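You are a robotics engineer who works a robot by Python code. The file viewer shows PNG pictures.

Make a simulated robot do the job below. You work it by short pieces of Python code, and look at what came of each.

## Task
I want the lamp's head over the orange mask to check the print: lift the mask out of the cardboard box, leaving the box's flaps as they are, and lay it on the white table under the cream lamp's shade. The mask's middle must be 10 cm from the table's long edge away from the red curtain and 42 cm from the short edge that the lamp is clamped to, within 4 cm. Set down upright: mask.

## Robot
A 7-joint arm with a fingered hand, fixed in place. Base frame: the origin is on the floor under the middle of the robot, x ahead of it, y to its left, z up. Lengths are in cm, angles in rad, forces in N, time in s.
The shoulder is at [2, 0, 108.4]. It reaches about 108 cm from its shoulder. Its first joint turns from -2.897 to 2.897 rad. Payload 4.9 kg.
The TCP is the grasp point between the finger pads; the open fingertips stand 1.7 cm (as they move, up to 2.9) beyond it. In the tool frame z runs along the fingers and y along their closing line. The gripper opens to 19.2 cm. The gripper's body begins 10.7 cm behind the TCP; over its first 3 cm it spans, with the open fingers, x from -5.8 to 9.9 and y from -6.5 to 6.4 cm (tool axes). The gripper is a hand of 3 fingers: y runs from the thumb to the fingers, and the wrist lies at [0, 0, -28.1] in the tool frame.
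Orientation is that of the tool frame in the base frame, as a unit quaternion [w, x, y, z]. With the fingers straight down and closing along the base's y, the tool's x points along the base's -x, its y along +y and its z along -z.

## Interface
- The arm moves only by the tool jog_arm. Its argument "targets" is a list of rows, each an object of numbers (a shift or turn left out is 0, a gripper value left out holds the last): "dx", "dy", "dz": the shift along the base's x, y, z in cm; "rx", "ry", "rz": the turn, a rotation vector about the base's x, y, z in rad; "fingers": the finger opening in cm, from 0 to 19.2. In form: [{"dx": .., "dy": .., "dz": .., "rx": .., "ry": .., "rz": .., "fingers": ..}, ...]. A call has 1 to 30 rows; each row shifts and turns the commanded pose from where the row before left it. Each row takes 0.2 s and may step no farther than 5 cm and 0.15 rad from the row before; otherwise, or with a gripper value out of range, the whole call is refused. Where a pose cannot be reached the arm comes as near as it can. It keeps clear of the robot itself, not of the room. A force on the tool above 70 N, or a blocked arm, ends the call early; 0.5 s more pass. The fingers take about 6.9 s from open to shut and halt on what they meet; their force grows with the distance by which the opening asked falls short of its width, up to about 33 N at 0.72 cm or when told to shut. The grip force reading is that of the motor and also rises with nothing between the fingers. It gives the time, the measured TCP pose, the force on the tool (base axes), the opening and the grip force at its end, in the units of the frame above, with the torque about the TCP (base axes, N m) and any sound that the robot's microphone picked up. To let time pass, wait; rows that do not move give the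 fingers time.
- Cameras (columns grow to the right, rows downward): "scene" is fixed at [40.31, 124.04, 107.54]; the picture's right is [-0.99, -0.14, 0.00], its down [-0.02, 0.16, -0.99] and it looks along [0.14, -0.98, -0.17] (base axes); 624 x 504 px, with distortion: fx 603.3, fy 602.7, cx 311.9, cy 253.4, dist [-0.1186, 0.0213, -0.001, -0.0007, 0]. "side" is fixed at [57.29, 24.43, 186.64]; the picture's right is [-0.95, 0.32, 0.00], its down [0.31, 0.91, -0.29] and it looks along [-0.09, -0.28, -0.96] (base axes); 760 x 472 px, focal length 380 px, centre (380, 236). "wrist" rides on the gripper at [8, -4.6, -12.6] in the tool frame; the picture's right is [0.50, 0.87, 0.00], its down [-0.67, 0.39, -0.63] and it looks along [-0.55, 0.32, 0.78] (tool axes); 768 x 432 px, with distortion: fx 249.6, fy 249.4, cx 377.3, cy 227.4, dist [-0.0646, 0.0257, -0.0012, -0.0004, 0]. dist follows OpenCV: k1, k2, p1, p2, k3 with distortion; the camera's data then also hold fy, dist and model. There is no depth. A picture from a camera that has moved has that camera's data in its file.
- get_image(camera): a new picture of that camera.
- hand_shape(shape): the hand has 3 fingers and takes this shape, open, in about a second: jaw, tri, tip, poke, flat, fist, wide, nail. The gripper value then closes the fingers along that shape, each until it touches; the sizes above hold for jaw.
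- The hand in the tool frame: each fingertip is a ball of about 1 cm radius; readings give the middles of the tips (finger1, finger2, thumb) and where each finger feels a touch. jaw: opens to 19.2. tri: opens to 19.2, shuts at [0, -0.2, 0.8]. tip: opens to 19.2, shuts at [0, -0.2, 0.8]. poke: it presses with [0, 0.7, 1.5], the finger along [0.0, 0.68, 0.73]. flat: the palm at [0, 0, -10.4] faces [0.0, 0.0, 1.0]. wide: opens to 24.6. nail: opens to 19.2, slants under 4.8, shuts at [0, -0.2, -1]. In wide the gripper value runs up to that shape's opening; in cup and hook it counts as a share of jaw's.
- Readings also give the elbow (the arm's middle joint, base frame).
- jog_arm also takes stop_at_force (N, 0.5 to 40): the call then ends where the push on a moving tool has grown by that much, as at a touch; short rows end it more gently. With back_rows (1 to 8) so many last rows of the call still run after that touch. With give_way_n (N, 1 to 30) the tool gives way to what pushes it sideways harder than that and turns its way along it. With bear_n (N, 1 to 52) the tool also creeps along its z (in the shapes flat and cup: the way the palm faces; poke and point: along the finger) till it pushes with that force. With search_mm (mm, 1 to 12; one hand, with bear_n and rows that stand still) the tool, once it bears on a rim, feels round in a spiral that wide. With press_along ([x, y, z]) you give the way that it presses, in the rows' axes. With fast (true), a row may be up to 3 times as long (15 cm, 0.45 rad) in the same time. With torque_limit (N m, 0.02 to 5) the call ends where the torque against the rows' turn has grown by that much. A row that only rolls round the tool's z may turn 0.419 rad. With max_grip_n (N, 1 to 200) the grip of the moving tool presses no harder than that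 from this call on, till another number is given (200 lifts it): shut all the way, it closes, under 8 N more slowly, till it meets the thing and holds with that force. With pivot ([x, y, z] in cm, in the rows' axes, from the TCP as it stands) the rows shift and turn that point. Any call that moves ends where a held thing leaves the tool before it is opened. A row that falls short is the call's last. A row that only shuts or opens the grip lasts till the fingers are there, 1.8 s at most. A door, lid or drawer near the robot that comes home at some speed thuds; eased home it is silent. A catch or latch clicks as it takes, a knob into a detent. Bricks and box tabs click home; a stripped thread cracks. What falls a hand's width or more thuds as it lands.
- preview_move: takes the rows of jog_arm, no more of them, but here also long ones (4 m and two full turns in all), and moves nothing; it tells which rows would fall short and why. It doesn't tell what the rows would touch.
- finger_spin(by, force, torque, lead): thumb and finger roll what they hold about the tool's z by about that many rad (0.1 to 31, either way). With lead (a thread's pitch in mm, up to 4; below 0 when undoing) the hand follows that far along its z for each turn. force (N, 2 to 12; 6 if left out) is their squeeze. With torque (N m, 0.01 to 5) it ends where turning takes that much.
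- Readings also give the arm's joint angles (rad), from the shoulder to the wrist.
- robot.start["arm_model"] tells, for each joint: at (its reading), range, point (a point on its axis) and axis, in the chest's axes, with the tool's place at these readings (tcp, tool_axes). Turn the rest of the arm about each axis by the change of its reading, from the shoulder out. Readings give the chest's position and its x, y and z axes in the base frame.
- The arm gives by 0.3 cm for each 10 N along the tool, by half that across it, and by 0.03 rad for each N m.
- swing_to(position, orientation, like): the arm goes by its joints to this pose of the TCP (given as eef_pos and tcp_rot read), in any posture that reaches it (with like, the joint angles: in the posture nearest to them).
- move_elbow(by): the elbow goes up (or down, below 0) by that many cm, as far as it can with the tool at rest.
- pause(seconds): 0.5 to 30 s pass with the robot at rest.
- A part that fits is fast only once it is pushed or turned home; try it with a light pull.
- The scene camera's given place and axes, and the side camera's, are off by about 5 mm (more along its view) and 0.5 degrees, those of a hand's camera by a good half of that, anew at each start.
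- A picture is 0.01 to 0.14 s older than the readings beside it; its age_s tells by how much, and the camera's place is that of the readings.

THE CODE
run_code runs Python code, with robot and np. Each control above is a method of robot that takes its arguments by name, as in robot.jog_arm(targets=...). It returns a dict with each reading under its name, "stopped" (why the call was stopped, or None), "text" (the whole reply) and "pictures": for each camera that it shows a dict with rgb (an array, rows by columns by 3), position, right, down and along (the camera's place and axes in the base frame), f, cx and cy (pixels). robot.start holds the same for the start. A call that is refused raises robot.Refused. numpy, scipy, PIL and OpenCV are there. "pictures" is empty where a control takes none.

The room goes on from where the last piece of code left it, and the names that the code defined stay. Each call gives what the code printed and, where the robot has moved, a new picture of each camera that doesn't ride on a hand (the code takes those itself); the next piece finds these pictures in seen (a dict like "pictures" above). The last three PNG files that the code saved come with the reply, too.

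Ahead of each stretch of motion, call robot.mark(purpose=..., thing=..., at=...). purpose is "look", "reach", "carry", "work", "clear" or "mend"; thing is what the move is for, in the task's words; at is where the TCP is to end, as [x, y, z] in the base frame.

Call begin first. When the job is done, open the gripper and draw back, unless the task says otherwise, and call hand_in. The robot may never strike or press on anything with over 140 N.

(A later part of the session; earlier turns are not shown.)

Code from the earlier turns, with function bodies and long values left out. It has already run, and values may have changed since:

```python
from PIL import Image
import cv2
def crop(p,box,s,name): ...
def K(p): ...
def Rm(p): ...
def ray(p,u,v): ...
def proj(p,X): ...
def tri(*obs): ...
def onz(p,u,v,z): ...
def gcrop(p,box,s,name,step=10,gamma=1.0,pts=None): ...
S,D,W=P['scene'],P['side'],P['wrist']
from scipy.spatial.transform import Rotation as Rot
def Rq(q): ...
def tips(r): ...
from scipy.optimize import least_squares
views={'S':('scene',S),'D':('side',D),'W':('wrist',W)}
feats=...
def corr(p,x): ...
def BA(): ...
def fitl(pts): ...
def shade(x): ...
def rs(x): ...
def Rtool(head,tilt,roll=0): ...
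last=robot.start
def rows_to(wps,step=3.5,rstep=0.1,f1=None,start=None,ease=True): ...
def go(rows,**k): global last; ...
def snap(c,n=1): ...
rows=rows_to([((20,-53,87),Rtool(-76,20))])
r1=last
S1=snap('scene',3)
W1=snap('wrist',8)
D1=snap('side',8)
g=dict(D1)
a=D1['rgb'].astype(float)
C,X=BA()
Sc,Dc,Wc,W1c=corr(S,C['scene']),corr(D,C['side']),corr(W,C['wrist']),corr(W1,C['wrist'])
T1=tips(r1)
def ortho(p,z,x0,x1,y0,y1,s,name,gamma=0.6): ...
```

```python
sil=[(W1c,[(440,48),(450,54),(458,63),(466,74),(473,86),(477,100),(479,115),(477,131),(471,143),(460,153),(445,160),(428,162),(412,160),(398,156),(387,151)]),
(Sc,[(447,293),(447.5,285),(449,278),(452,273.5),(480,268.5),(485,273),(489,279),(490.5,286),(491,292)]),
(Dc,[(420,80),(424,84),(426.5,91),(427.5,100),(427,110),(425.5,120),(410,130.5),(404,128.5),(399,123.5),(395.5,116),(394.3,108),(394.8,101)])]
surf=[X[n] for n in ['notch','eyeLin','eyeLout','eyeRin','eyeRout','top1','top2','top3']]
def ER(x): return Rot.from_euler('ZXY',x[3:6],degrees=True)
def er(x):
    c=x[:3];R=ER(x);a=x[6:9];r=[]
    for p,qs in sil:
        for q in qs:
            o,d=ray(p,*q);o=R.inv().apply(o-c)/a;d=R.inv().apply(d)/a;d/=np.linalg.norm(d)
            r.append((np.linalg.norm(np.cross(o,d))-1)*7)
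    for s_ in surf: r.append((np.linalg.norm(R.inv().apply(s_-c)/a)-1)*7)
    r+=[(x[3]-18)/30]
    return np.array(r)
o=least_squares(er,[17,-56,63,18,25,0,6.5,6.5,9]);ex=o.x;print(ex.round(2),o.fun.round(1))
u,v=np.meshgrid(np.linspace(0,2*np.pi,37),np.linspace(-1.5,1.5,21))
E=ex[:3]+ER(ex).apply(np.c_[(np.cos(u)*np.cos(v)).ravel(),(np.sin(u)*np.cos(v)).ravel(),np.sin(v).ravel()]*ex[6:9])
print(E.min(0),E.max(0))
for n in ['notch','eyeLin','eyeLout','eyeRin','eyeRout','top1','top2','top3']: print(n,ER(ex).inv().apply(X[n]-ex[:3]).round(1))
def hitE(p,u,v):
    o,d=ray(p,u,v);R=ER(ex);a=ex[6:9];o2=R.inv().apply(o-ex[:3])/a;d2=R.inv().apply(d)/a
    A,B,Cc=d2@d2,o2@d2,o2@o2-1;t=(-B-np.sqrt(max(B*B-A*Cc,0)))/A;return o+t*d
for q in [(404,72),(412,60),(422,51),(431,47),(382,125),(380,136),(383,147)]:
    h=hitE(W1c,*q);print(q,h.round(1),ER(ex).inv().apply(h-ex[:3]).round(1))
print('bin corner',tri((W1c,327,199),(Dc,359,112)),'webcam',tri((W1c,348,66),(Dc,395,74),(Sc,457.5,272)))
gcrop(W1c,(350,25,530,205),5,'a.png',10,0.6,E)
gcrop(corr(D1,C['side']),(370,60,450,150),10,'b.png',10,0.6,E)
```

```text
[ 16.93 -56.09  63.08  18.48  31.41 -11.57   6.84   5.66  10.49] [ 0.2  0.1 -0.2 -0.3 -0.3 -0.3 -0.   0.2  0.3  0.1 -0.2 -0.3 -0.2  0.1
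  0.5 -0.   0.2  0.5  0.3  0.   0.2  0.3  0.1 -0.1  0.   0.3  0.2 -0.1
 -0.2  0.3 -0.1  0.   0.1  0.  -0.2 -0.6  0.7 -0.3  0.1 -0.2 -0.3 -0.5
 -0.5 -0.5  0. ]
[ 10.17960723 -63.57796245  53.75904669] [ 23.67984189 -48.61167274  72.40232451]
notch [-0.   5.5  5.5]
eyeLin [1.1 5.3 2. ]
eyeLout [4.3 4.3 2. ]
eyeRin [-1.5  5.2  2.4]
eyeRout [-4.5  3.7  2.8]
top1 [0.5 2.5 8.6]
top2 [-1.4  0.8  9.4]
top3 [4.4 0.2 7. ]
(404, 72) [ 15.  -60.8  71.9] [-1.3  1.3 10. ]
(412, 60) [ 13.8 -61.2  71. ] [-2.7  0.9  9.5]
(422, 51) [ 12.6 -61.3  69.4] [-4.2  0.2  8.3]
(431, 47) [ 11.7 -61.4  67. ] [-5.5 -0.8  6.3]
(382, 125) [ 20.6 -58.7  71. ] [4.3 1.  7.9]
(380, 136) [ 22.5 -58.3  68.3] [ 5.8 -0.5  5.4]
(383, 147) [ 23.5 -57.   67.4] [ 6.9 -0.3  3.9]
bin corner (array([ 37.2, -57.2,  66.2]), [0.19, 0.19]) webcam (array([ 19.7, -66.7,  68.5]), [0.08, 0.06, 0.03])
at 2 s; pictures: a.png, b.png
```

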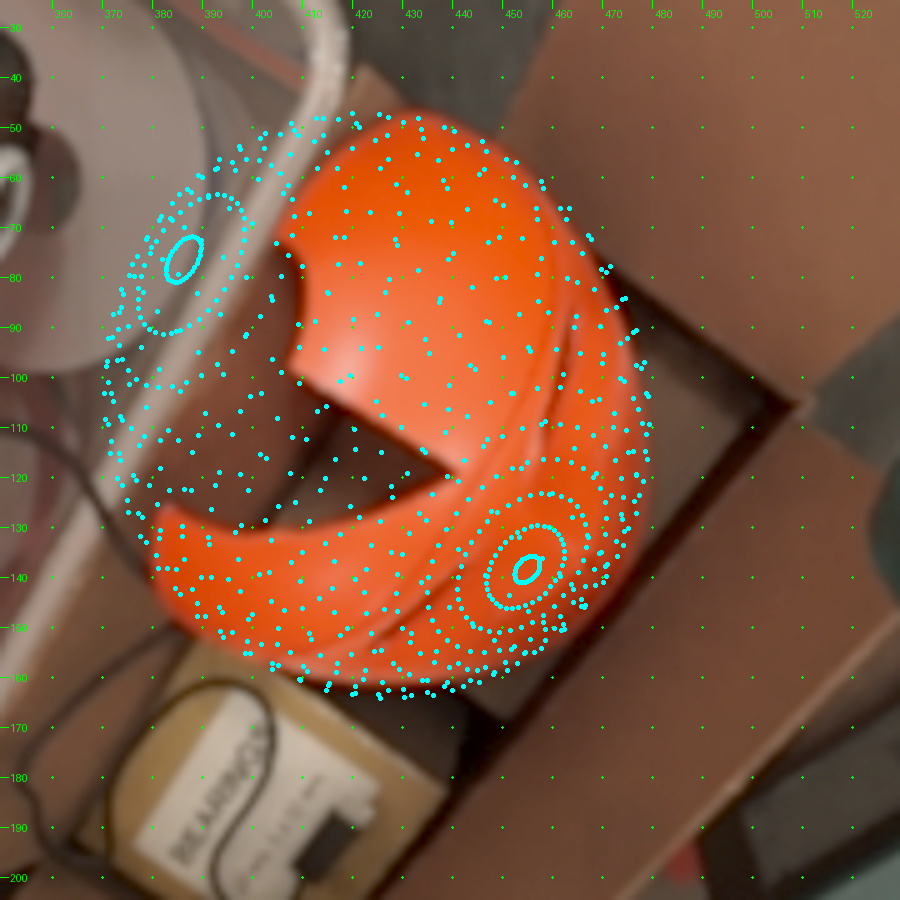

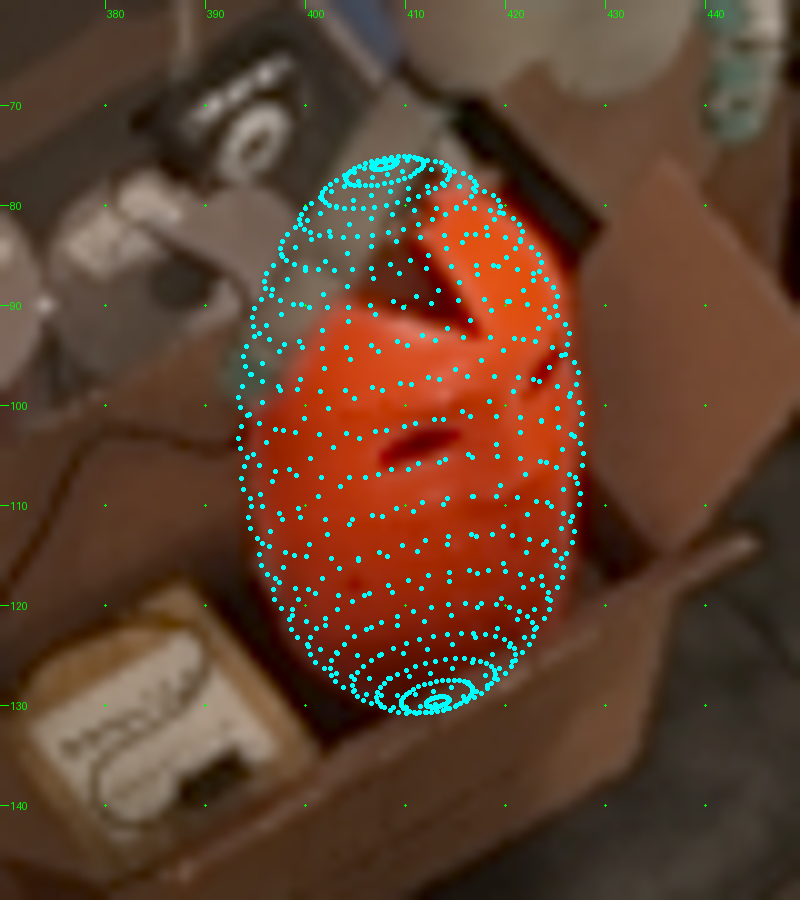

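```python
am=robot.start['arm_model'];q0=np.array(am['at']);rng=np.array(am['range']);PT=np.array(am['point']);AX=np.array(am['axis']);CH=np.array(robot.start['chest position'])
def fk(q):
    R=np.eye(3);t=np.zeros(3);pts=[];axs=[]
    for i in range(7):
        pts.append(R@PT[i]+t+CH);axs.append(R@AX[i])
        Ri=Rot.from_rotvec(AX[i]/np.linalg.norm(AX[i])*(q[i]-q0[i])).as_matrix()
        t=t+R@(PT[i]-Ri@PT[i]);R=R@Ri
    return R@np.array(am['tcp'])+t+CH,Rot.from_matrix(R@np.array(am['tool_axes']).T),np.array(pts),np.array(axs)
print(fk(last['joint angles'])[0])
def ik(p,R,qi):
    def f(q):
        a,b,_,_=fk(q);return np.r_[a-p,(b*R.inv()).as_rotvec()*30,(q-qi)*0.05]
    o=least_squares(f,np.clip(qi,rng[:,0]+1e-3,rng[:,1]-1e-3),bounds=(rng[:,0],rng[:,1]));return o.x,np.abs(o.fun[:6]).max()
print('platform',[onz(Dc,*q,89).round(1) for q in [(481,174),(620,227),(524,285)]])
for hd,ro in [(-78,8),(-82,8),(-82,-8),(-86,8)]:
    R=Rtool(hd,55,ro);print(hd,ro,R.as_matrix()[:,0].round(2))
    pg=np.array([17,-58,70.]);pp=pg-9*R.apply([0,0,1])
    rows=rows_to([(pp,R),(pg,R)])
    print(robot.preview_move(targets=rows)['text'])
    for qi in ([1,0.3,.5,2.2,-2.5,.8,-.5],[1,0.3,.5,2.2,.5,-.8,-2.9],[1,0.3,.5,2.2,.5,-.8,2.9]):
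        print([ (a.round(2),round(b,2)) for a,b in (ik(pp,R,np.array(qi)),ik(pg,R,np.array(qi)))])
```

```text
[ 19.81014562 -52.99811276  87.1516433 ]
platform [array([ 14.6, -11.3,  89. ]), array([-14.8,  15.5,  89. ]), array([16.6, 21.4, 89. ])]
-78 8 [-0.99 -0.13 -0.11]
would fall short: row 4, 5, 6, 7 (row 4: the arm would meet the robot's body; short by 1.3 cm and 0.07 rad; no clear posture reaches the last pose from here; it does with the tool turned by [-0.262, -0.035, -0.035] rad about the base axes)
fingertips at the last pose, as now bent (base frame): [[8.2, -56.8, 64.2], [26.1, -54.4, 66.2], [16.9, -64.9, 78.1]]
[(array([ 1.33, -0.56,  1.66,  1.63, -2.86,  0.54, -0.08]), np.float64(2.85)), (array([ 1.34, -0.13,  1.66,  1.21, -2.86,  0.54, -0.08]), np.float64(2.97))]
[(array([ 1.05,  0.81, -0.19,  2.52,  0.31, -0.96, -3.  ]), np.float64(0.05)), (array([ 1.12,  1.01, -0.21,  2.27,  0.24, -0.9 , -3.  ]), np.float64(0.5))]
[(array([ 1.07, -0.53,  1.66,  1.53,  0.51, -0.51,  3.  ]), np.float64(0.0)), (array([ 1.11, -0.12,  1.66,  1.11,  0.47, -0.49,  3.  ]), np.float64(0.38))]
-82 8 [-0.99 -0.06 -0.11]
would fall short: row 4, 5, 6, 7, 8 (row 4: the arm would meet the robot's body; short by 0.4 cm and 0.017 rad; another posture of the arm reaches the last pose)
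fingertips at the last pose, as now bent (base frame): [[8.3, -56.2, 64.2], [26.4, -55.1, 66.2], [16.5, -64.9, 78.1]]
[(array([ 1.33, -0.54,  1.66,  1.63, -2.86,  0.56, -0.04]), np.float64(1.61)), (array([ 1.34, -0.12,  1.66,  1.21, -2.86,  0.56, -0.05]), np.float64(1.84))]
[(array([ 1.  ,  0.83, -0.21,  2.5 ,  0.43, -0.94, -3.  ]), np.float64(0.33)), (array([ 1.09,  1.02, -0.21,  2.26,  0.34, -0.89, -3.  ]), np.float64(0.84))]
[(array([ 1.01, -0.28,  1.4 ,  1.62,  0.62, -0.61,  3.  ]), np.float64(0.0)), (array([ 1.09, -0.01,  1.5 ,  1.2 ,  0.55, -0.55,  3.  ]), np.float64(0.0))]
-82 -8 [-0.97 -0.22  0.11]
would fall short: row 4, 5, 6, 7 (row 4: the arm would meet the robot's body; short by 1.3 cm and 0.052 rad; another posture of the arm reaches the last pose)
fingertips at the last pose, as now bent (base frame): [[7.1, -57.8, 66.2], [24.7, -53.9, 64.1], [19.4, -64.5, 78.1]]
[(array([ 1.33, -0.54,  1.66,  1.63, -2.86,  0.56, -0.32]), np.float64(1.61)), (array([ 1.34, -0.12,  1.66,  1.21, -2.86,  0.56, -0.32]), np.float64(1.84))]
[(array([ 1.05,  0.88, -0.22,  2.56,  0.23, -1.06, -3.  ]), np.float64(6.43)), (array([ 1.18,  1.  , -0.21,  2.31,  0.07, -0.9 , -3.  ]), np.float64(6.66))]
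[(array([ 1.  ,  0.39,  0.53,  2.11,  0.47, -0.86,  2.94]), np.float64(0.0)), (array([ 1.08,  0.62,  0.5 ,  1.86,  0.4 , -0.81,  2.92]), np.float64(0.0))]
-86 8 [-0.99  0.01 -0.11]
would fall short: row 4, 7, 8 (row 4: the arm would meet the robot's body; short by 0.4 cm and 0.017 rad; another posture of the arm reaches the last pose)
fingertips at the last pose, as now bent (base frame): [[8.5, -55.6, 64.2], [26.6, -55.8, 66.2], [16.0, -64.8, 78.1]]
[(array([ 1.33, -0.53,  1.66,  1.63, -2.86,  0.58,  0.  ]), np.float64(0.34)), (array([ 1.35, -0.12,  1.66,  1.21, -2.86,  0.58, -0.01]), np.float64(0.69))]
[(array([ 0.95,  0.84, -0.21,  2.47,  0.54, -0.93, -3.  ]), np.float64(0.71)), (array([ 1.06,  1.02, -0.21,  2.24,  0.43, -0.88, -3.  ]), np.float64(1.22))]
[(array([ 0.97, -0.08,  1.19,  1.69,  0.73, -0.68,  3.  ]), np.float64(0.0)), (array([ 1.06,  0.16,  1.25,  1.34,  0.64, -0.63,  3.  ]), np.float64(0.0))]
at 2 s; pictures: scene, side
```

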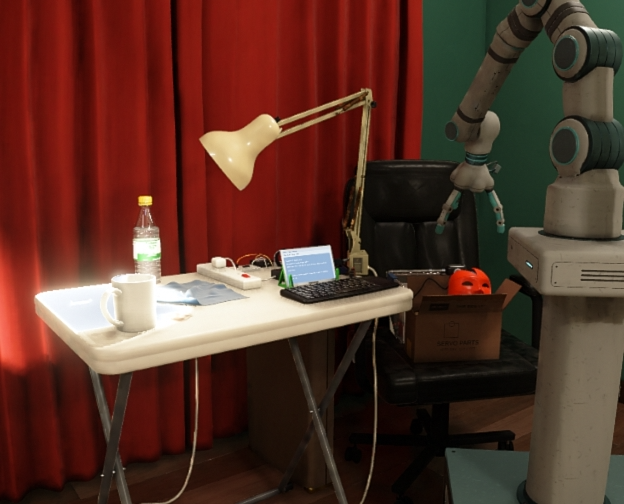

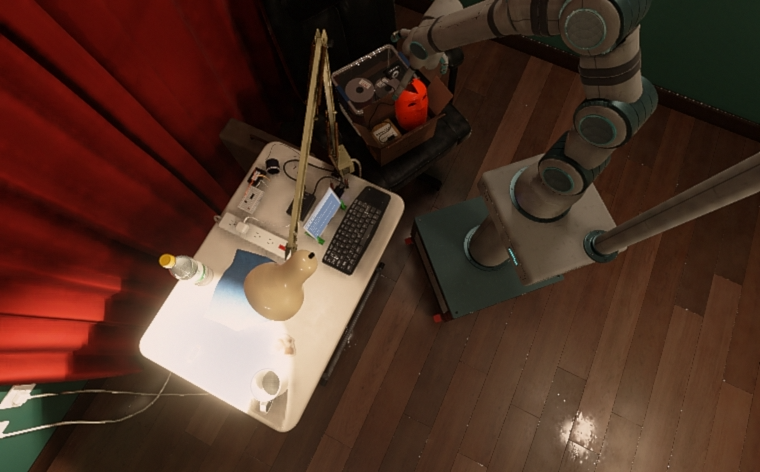

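```python
wps=[((26,-54,85),Rtool(-76,18,110)),((32,-54,78),Rtool(-76,15,215))]
rows=rows_to(wps,rstep=0.148);print(len(rows))
pv=robot.preview_move(targets=rows)['text'];print(pv)
if pv.startswith('every'):
    robot.mark(purpose='look',thing='orange mask',at=[32,-54,78])
    go(rows);r2=last
    W2=snap('wrist',8);W2c=corr(W2,C['wrist']);print(W2c['position'])
    gcrop(W2c,(0,0,768,432),2,'a.png',40,0.7)
    u,v=proj(W2c,ex[:3])[0].astype(int)
    gcrop(W2c,(u-80,v-70,u+80,v+70),8,'b.png',10,0.55)
```

```text
27
every row is in reach
fingertips at the last pose, as now bent (base frame): [[38.5, -62.1, 79.6], [21.6, -56.0, 76.9], [35.8, -44.6, 74.9]]
time: 8.4
eef_pos: [32.0, -54.11, 77.84]
tcp_rot: [0.119, 0.975, -0.179, 0.054]
ft_force: [-0.3, 0.4, 0.5]
ft_torque: [0.0, 0.0, -0.03]
gripper_width: 19.19
finger_force: 0.0
shape: jaw
fingertips: [[9.13, 5.26, 0.85], [-9.14, 5.36, 0.86], [0.02, -10.66, 0.86]]
joint angles: [0.909, 0.33, 0.595, 1.503, -0.223, 0.485, 1.21]
elbow: [15.79, -17.98, 133.03]
joints allow a turn about the tool's z of: [1.745, -4.189]
chest position: [-0.06, 0.07, 108.46]
chest axes: [[1.0, 0.0002, 0.0], [-0.0002, 1.0, 0.0], [0.0, 0.0, 1.0]]
[ 40.7022233  -49.27288946  90.68330508]
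at 8 s; pictures: scene, side, a.png, b.png
```

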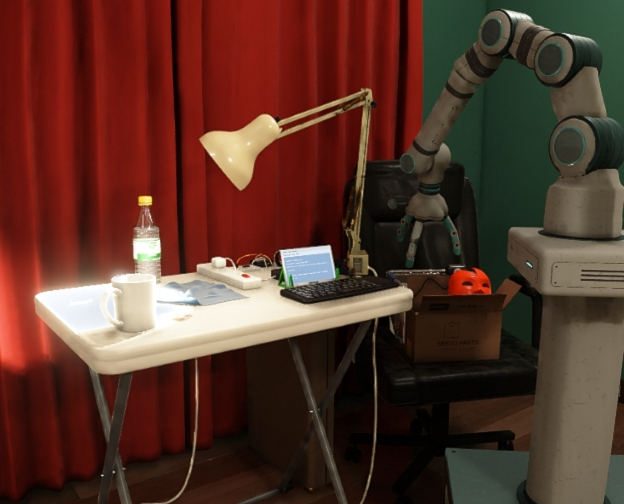

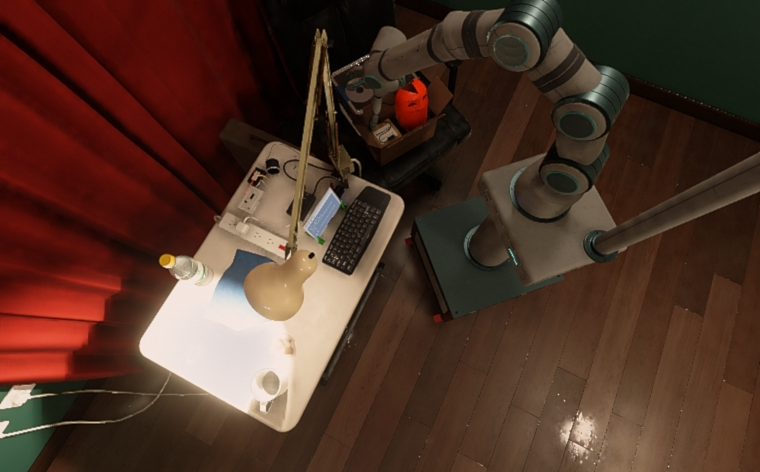

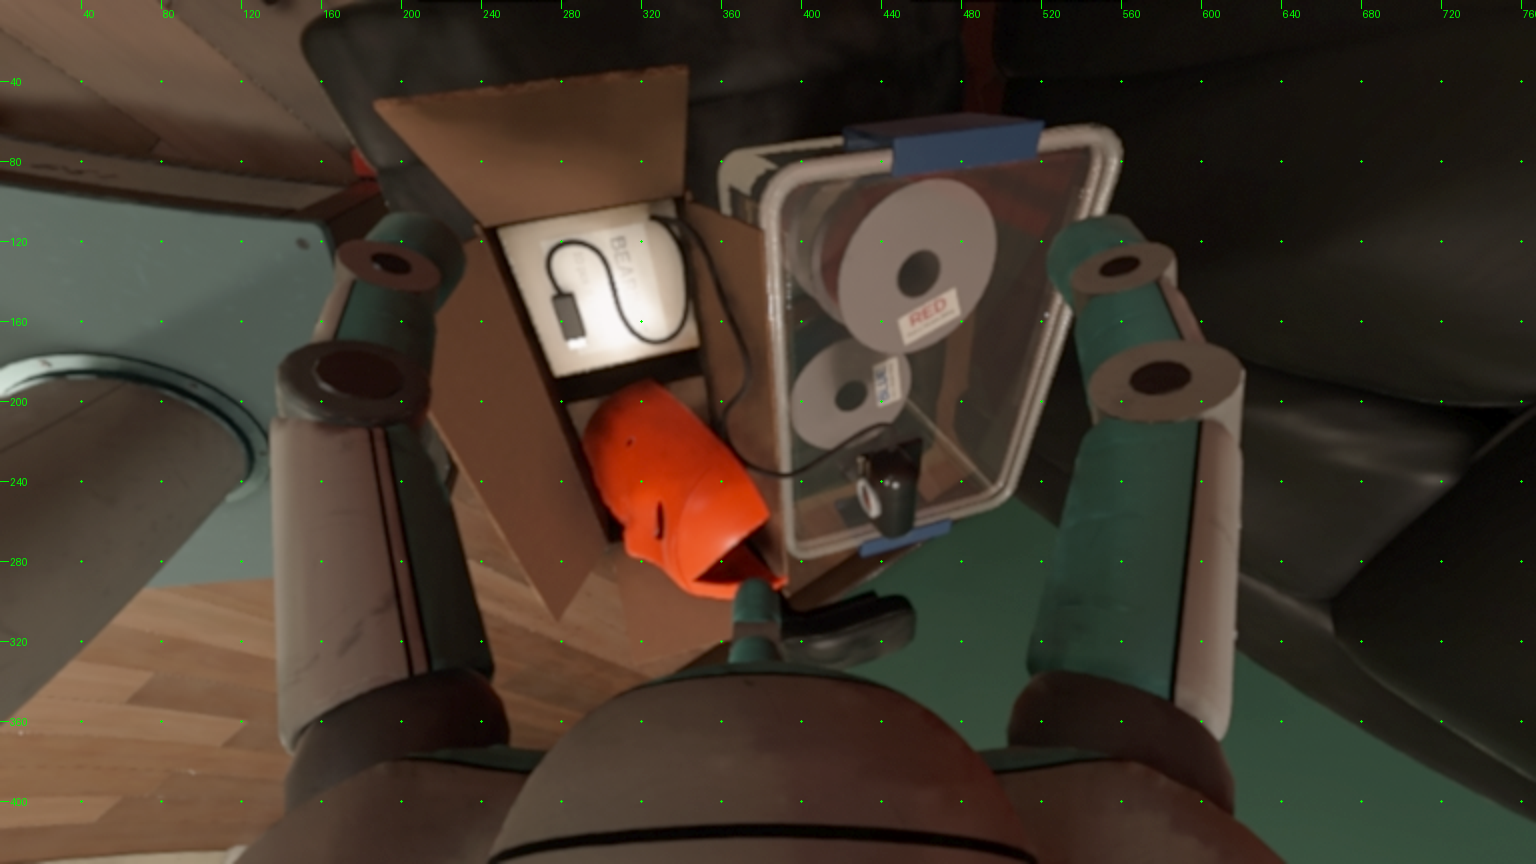

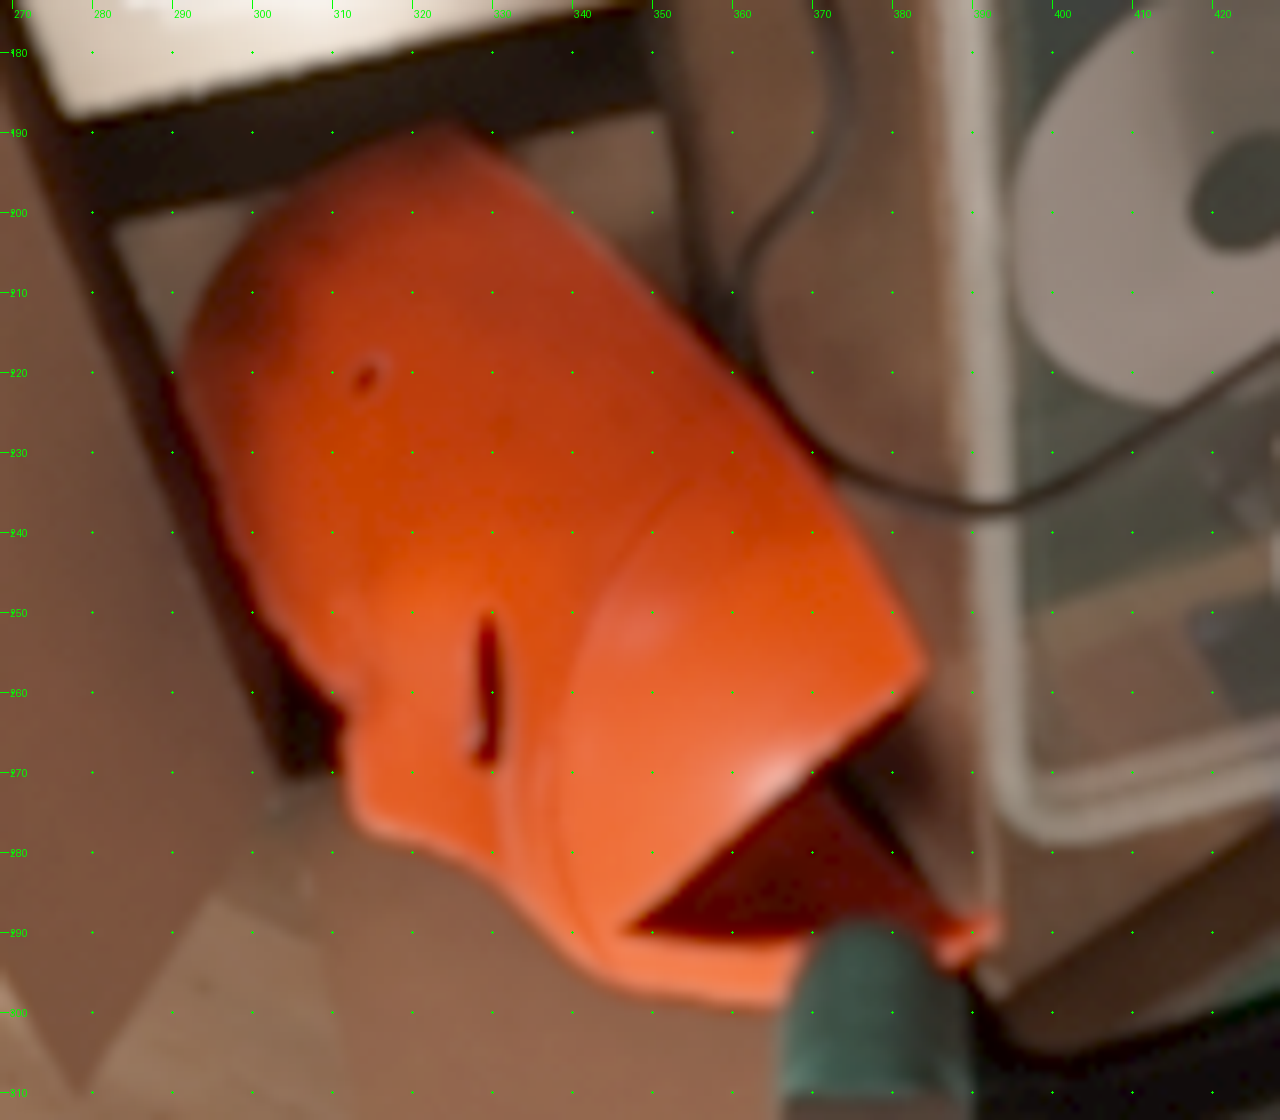

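```python
views['W2']=('wrist',W2)
for n,q in {'notch':(346,290),'top3':(384.3,257),'top2':(393,290),'eyeLin':(329,269.5),'eyeLout':(329.5,250),'flapLa':(343.5,32),'flapLb':(186,50.5),'flapFR':(278,310.5),'boxFL':(238.5,113),'boxFR':(303,274),'bear2':(277,188.5),'bear1':(349,174)}.items(): feats[n].append(('W2',*q))
feats['hole']=[('D',405,118),('W2',314.3,220.8)]
feats['blk']=[('W1',451,169),('W2',282,202)]
feats['nose']=[('W1',466,137),('W2',314,277),('S',479.5,289)]
feats['spool']=[('W1',302.5,123),('W2',459,136.5),('D',359.2,89.3)]
C,X=BA()
for n in X: print(n,X[n].round(1))
Sc,Dc,Wc,W1c,W2c=corr(S,C['scene']),corr(D,C['side']),corr(W,C['wrist']),corr(W1,C['wrist']),corr(W2,C['wrist'])
zb=X['blk'][2]
print('blk back',onz(W2c,351.5,187,zb),onz(W1c,410,121,zb))
D2=corr(snap('side',8),C['side'])
o,d=ray(W2c,324,188.7);ep=np.array([onz(W2c,324,188.7,z) for z in range(52,62)]);print(ep.round(1),proj(Dc,ep).round(1))
gcrop(D2,(385,70,440,140),14,'a.png',5,0.55,ep)
# upright side view on the plane 6 cm left of the mask's middle
def planeview(p,o,e1,e2,a0,a1,b0,b1,s,name,gamma=0.55):
    from PIL import ImageDraw
    ga,gb=np.meshgrid(np.arange(a0,a1,1/s),np.arange(b1,b0,-1/s))
    uv=proj(p,o+np.outer(ga.ravel(),e1)+np.outer(gb.ravel(),e2)).reshape(*ga.shape,2).astype(np.float32)
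    a=(255*(p['rgb']/255.)**gamma).astype(np.uint8)
    im=Image.fromarray(cv2.remap(a,uv[...,0],uv[...,1],cv2.INTER_CUBIC));d=ImageDraw.Draw(im)
    for x in range(a0,a1,2):
        d.text(((x-a0)*s,2),str(x),fill=(0,255,0))
        for y in range(b0,b1,2): d.ellipse([(x-a0)*s-1,(b1-y)*s-1,(x-a0)*s+1,(b1-y)*s+1],fill=(0,255,0))
    for y in range(b0,b1,2): d.text((2,(b1-y)*s),str(y),fill=(0,255,0))
    im.save(name)
fdir=np.array([0.276,-0.961,0]);ldir=np.array([0.961,0.276,0])
planeview(W2c,np.array([17,-56,0])+5*ldir,fdir,[0,0,1],-14,10,50,80,30,'b.png')
```

```text
cost 33.49899735441723 max 5.694944378763083
scene [ 0.0105 -0.0024  0.0067  0.0327  0.2223 -0.7149]
side [ 0.0084 -0.0033 -0.0028 -0.02   -0.2167 -0.3024]
wrist [ 3.100e-03 -3.000e-04  3.500e-03 -3.070e-02 -1.015e-01 -5.576e-01]
cap [100.2 -12.8  95.3]
switch [ 75.3 -12.9  76.8]
tabTL [ 67.2 -14.7  82.8]
tabTR [ 56.2 -24.1  83. ]
kb1 [58.6  1.4 74.9]
kb2 [65.4 -5.3 75.3]
boxFL [ 33.4 -43.3  60.6]
flapFL [ 32.  -39.6  66.6]
flapFR [  7.8 -45.7  66.7]
flapRa [  2.7 -51.2  67.9]
flapRb [  5.4 -61.2  68.1]
btn [ 64.3   2.8 112.9]
cloth [72.  -2.6 74.2]
notch [ 15.3 -54.6  70.2]
boxFR [  8.5 -49.5  60.5]
eyeLin [ 16.5 -52.7  67.5]
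eyeLout [ 19.9 -52.7  67.5]
eyeRin [ 14.  -53.5  67.3]
eyeRout [ 11.5 -55.5  66.4]
top1 [ 16.6 -58.7  71.5]
top2 [ 15.1 -60.9  70.9]
top3 [ 20.8 -58.8  70.3]
flapLa [ 41.6 -52.6  68.1]
flapLb [ 39.  -42.2  68.1]
bear1 [ 26.  -56.1  58.5]
bear2 [ 23.3 -46.4  58.2]
backL [ 36.3 -56.1  68.7]
hole [ 21.1 -51.1  62.8]
blk [ 20.5 -46.8  57. ]
nose [ 14.7 -50.8  66.9]
spool [ 33.4 -69.4  61.8]
blk back [ 23.12123512 -56.97110611  56.98376054] [ 20.71607496 -57.50433205  56.98376054]
[[ 20.1 -53.4  52. ]
 [ 20.6 -53.3  53. ]
 [ 21.2 -53.2  54. ]
 [ 21.7 -53.1  55. ]
 [ 22.2 -52.9  56. ]
 [ 22.8 -52.8  57. ]
 [ 23.3 -52.7  58. ]
 [ 23.8 -52.6  59. ]
 [ 24.4 -52.5  60. ]
 [ 24.9 -52.4  61. ]] [[403.6 128.2]
 [402.6 127.4]
 [401.6 126.6]
 [400.6 125.8]
 [399.5 125. ]
 [398.4 124.1]
 [397.4 123.3]
 [396.3 122.4]
 [395.2 121.6]
 [394.1 120.7]]
at 8 s; pictures: a.png, b.png
```

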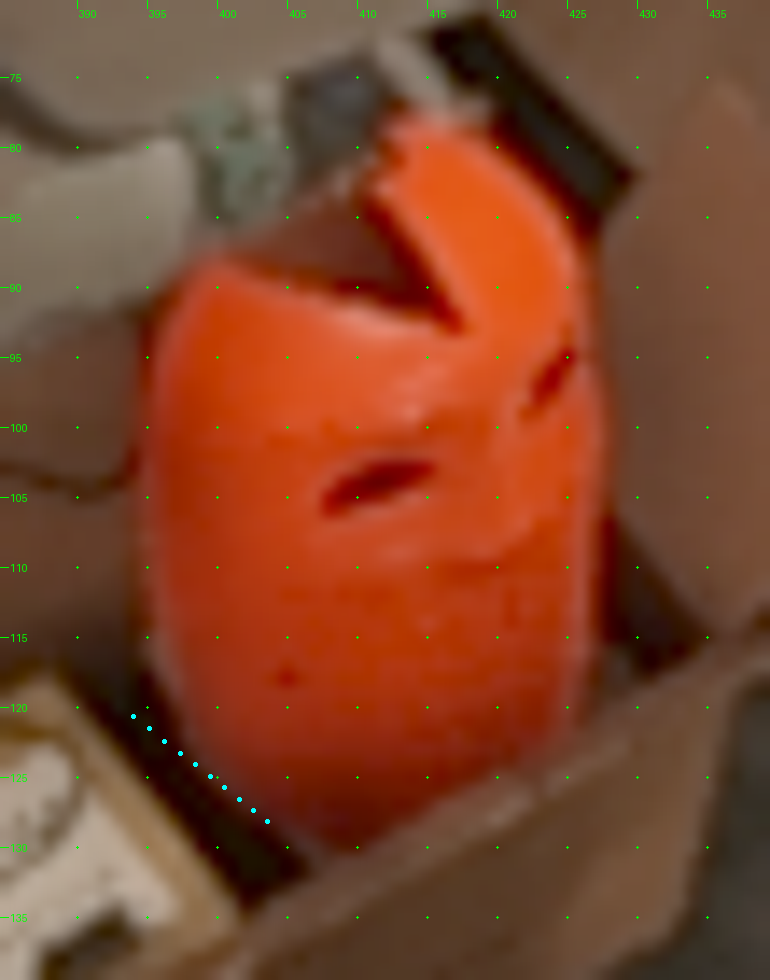

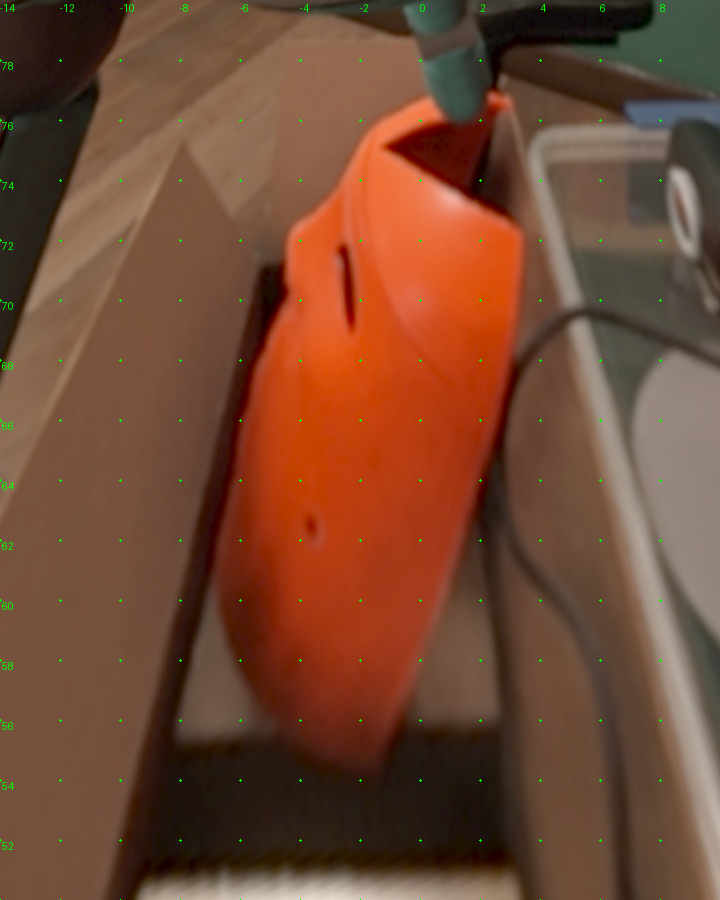

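```python
ims=[]
for p in (W2c,D2,W1c):
    ortho(p,57,6,30,-64,-42,22,'t.png',0.5);ims.append(np.array(Image.open('t.png')))
Image.fromarray(np.hstack(ims)).save('a.png')
for q in [(324,188.7),(317,190.5),(310,194.5),(303,200),(297,206),(293,212),(291,220)]:
    print(q,[ (z,onz(W2c,*q,z)[:2].round(1),proj(D2,onz(W2c,*q,z))[0].round(1)) for z in (56,58,60)])
def seg(p):
    a=p['rgb'].astype(float);return np.clip((a[...,0]-2.6*a[...,1])/(a[...,0]+12)*400,0,255)
g=dict(D2);g['rgb']=np.repeat(seg(D2)[...,None],3,2)
pts=np.array([onz(W2c,*q,z) for q in [(324,188.7),(317,190.5),(310,194.5),(303,200),(297,206),(293,212),(291,220)] for z in (57,)])
gcrop(g,(385,70,440,140),12,'b.png',5,1,pts)
gcrop(W1c,(350,25,530,205),5,'c.png',10,0.5,pts)
```

```text
(324, 188.7) [(56, array([ 22.2, -52.9]), array([399.5, 125. ])), (58, array([ 23.3, -52.7]), array([397.4, 123.3])), (60, array([ 24.4, -52.5]), array([395.2, 121.6]))]
(317, 190.5) [(56, array([ 21.9, -51.9]), array([401.2, 126.9])), (58, array([ 23. , -51.7]), array([399. , 125.2])), (60, array([ 24.1, -51.6]), array([396.7, 123.4]))]
(310, 194.5) [(56, array([ 21.2, -50.9]), array([403.8, 128.6])), (58, array([ 22.3, -50.8]), array([401.5, 126.8])), (60, array([ 23.5, -50.7]), array([399.1, 124.9]))]
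(303, 200) [(56, array([ 20.2, -49.8]), array([407. , 130.1])), (58, array([ 21.4, -49.8]), array([404.6, 128.2])), (60, array([ 22.6, -49.7]), array([402. , 126.3]))]
(297, 206) [(56, array([ 19.1, -48.9]), array([410.5, 131.3])), (58, array([ 20.4, -48.9]), array([407.8, 129.3])), (60, array([ 21.6, -48.9]), array([405.1, 127.3]))]
(293, 212) [(56, array([ 18. , -48.2]), array([413.7, 131.9])), (58, array([ 19.3, -48.3]), array([410.9, 129.9])), (60, array([ 20.7, -48.4]), array([408. , 127.8]))]
(291, 220) [(56, array([ 16.5, -47.9]), array([417.7, 131.5])), (58, array([ 17.9, -48. ]), array([414.7, 129.6])), (60, array([ 19.3, -48. ]), array([411.7, 127.5]))]
at 8 s; pictures: a.png, b.png, c.png
```

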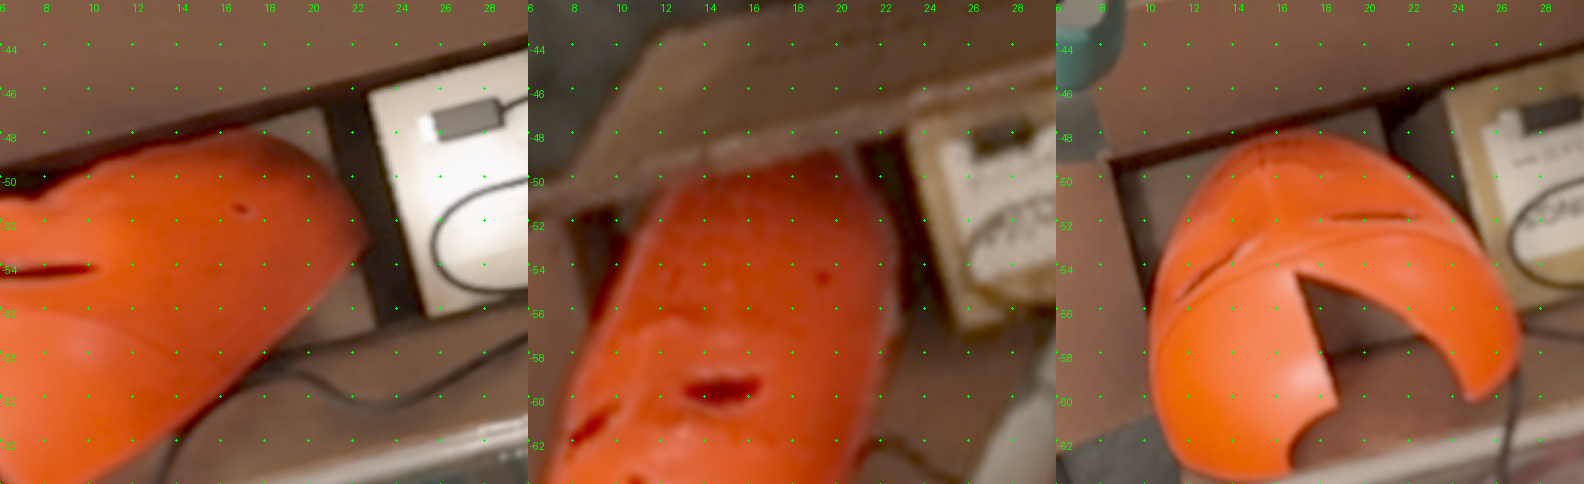

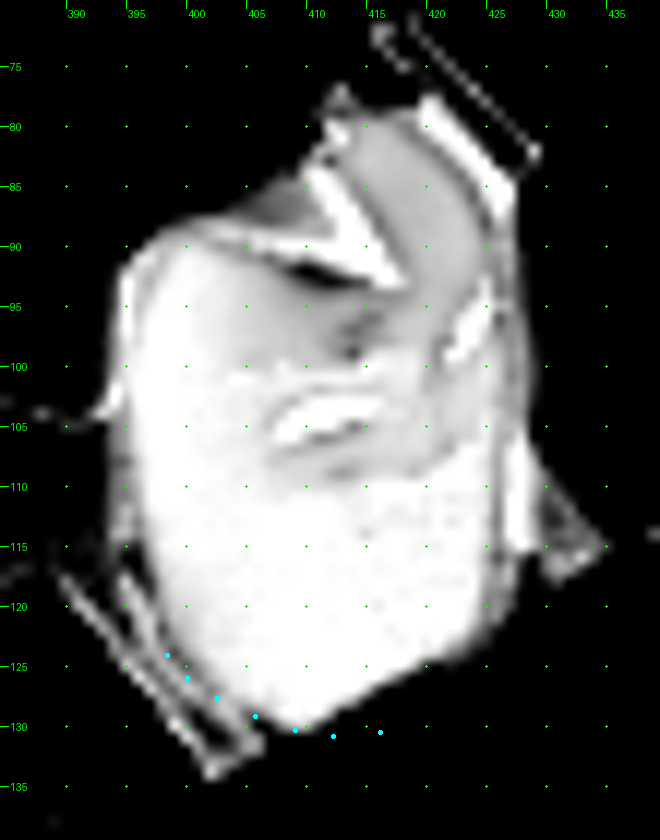

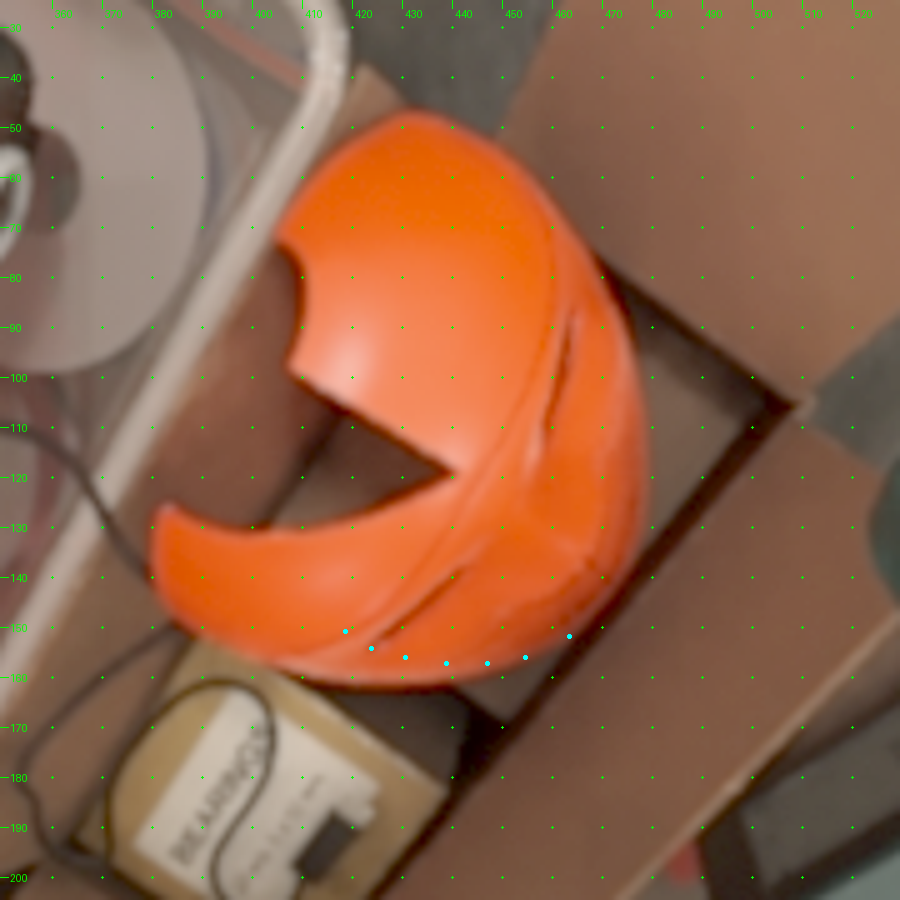

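```python
sil=[(W1c,[(440,48),(450,54),(458,63),(466,74),(473,86),(477,100),(479,115),(477,131),(471,143),(460,153),(445,160),(428,162),(412,160),(398,156),(387,151)]),
(Sc,[(447,293),(447.5,285),(449,278),(452,273.5),(480,268.5),(485,273),(489,279),(490.5,286),(491,292)]),
(Dc,[(420,80),(424,84),(426.5,91),(427.5,100),(427,110),(425.5,120),(395,108),(394.8,101),(395.5,94)]),
(W2c,[(293,228),(297,241),(303,254),(345,297),(355,298),(365,299)])]
surf=[X[n] for n in ['notch','eyeLout','eyeRout','top1','top2','top3','hole']]+[np.array([22.5,-52.9,56.7]),np.array([20.8,-49.8,57])]
o=least_squares(er,[17,-56,62,18,25,0,6.5,6.5,10]);ex=o.x;print(ex.round(2),o.fun.round(1))
loc=lambda p:ER(ex).inv().apply(np.array(p)-ex[:3])
for n in ['notch','nose','eyeLin','eyeLout','eyeRin','eyeRout','top1','top2','top3','hole']: print(n,loc(X[n]).round(1))
print('corner',loc([22.5,-52.9,56.7]).round(1),'chin',loc([16,-48,57]).round(1))
for q in [(335,196),(350,211),(365,226),(376,239)]:
    h=hitE(W2c,*q);print('left rim',h.round(1),loc(h).round(1))
print('cable',tri((W2c,362,209),(W1c,378,152)),tri((W2c,391,237),(W1c,368,123)),tri((Sc,445,289),(Dc,390,104.5)),tri((Sc,429,278.5),(Dc,380,102.7)))
print(ER(ex).as_matrix().round(3))
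u,v=np.meshgrid(np.linspace(-0.15,np.pi+.15,25),np.linspace(-0.6,1.4,21))
E=ex[:3]+ER(ex).apply(np.c_[(np.cos(u)*np.cos(v)).ravel(),(np.sin(u)*np.cos(v)).ravel(),np.sin(v).ravel()]*ex[6:9]);E=E[E[:,2]>56.7]
gcrop(W1c,(350,25,530,205),5,'a.png',10,0.6,E)
gcrop(W2c,(270,175,430,315),6,'b.png',10,0.6,E)
```

```text
[ 16.96 -55.87  62.68  18.17  27.9  -10.37   6.79   5.96  10.67] [ 0.4  0.2 -0.1 -0.3 -0.3 -0.3 -0.1  0.1  0.2  0.  -0.2 -0.3 -0.2  0.2
  0.6  0.1  0.3  0.6  0.4 -0.1  0.1  0.3  0.1 -0.1  0.1  0.3  0.2 -0.2
 -0.3  0.2 -0.5 -0.5 -0.4  0.3  0.1  0.1  0.5  0.1 -0.1  0.1 -0.2 -0.4
 -0.7 -0.5 -0.2 -0.6  0.2 -0.   0. ]
notch [-0.1  5.   6. ]
nose [-0.4  6.8  1.2]
eyeLin [1.1 5.1 2.6]
eyeLout [4.3 4.1 2.5]
eyeRin [-1.5  5.   2.9]
eyeRout [-4.5  3.5  3.2]
top1 [0.4 1.9 9. ]
top2 [-1.6  0.1  9.6]
top3 [4.3 0.1 7.9]
hole [ 5.   2.9 -2.4]
corner [ 5.  -1.8 -6.8] chin [-0.   4.2 -8.8]
left rim [ 23.5 -54.   60.4] [ 6.3 -1.3 -3.1]
left rim [ 23.6 -55.4  64.4] [ 6.7 -0.7  1.1]
left rim [ 23.  -56.9  66.9] [ 6.3 -0.5  4. ]
left rim [ 22.3 -58.   68.6] [ 5.6 -0.5  6. ]
cable (array([ 25. , -56.7,  66.1]), [0.27, 0.27]) (array([ 22.5, -60.1,  68.5]), [0.25, 0.25]) (array([ 24.6, -57.2,  64.8]), [0.36, 0.36]) (array([ 29.2, -56.8,  68.1]), [0.12, 0.12])
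[[ 0.961 -0.276 -0.028]
 [ 0.227  0.84  -0.493]
 [ 0.159  0.468  0.869]]
at 8 s; pictures: a.png, b.png
```

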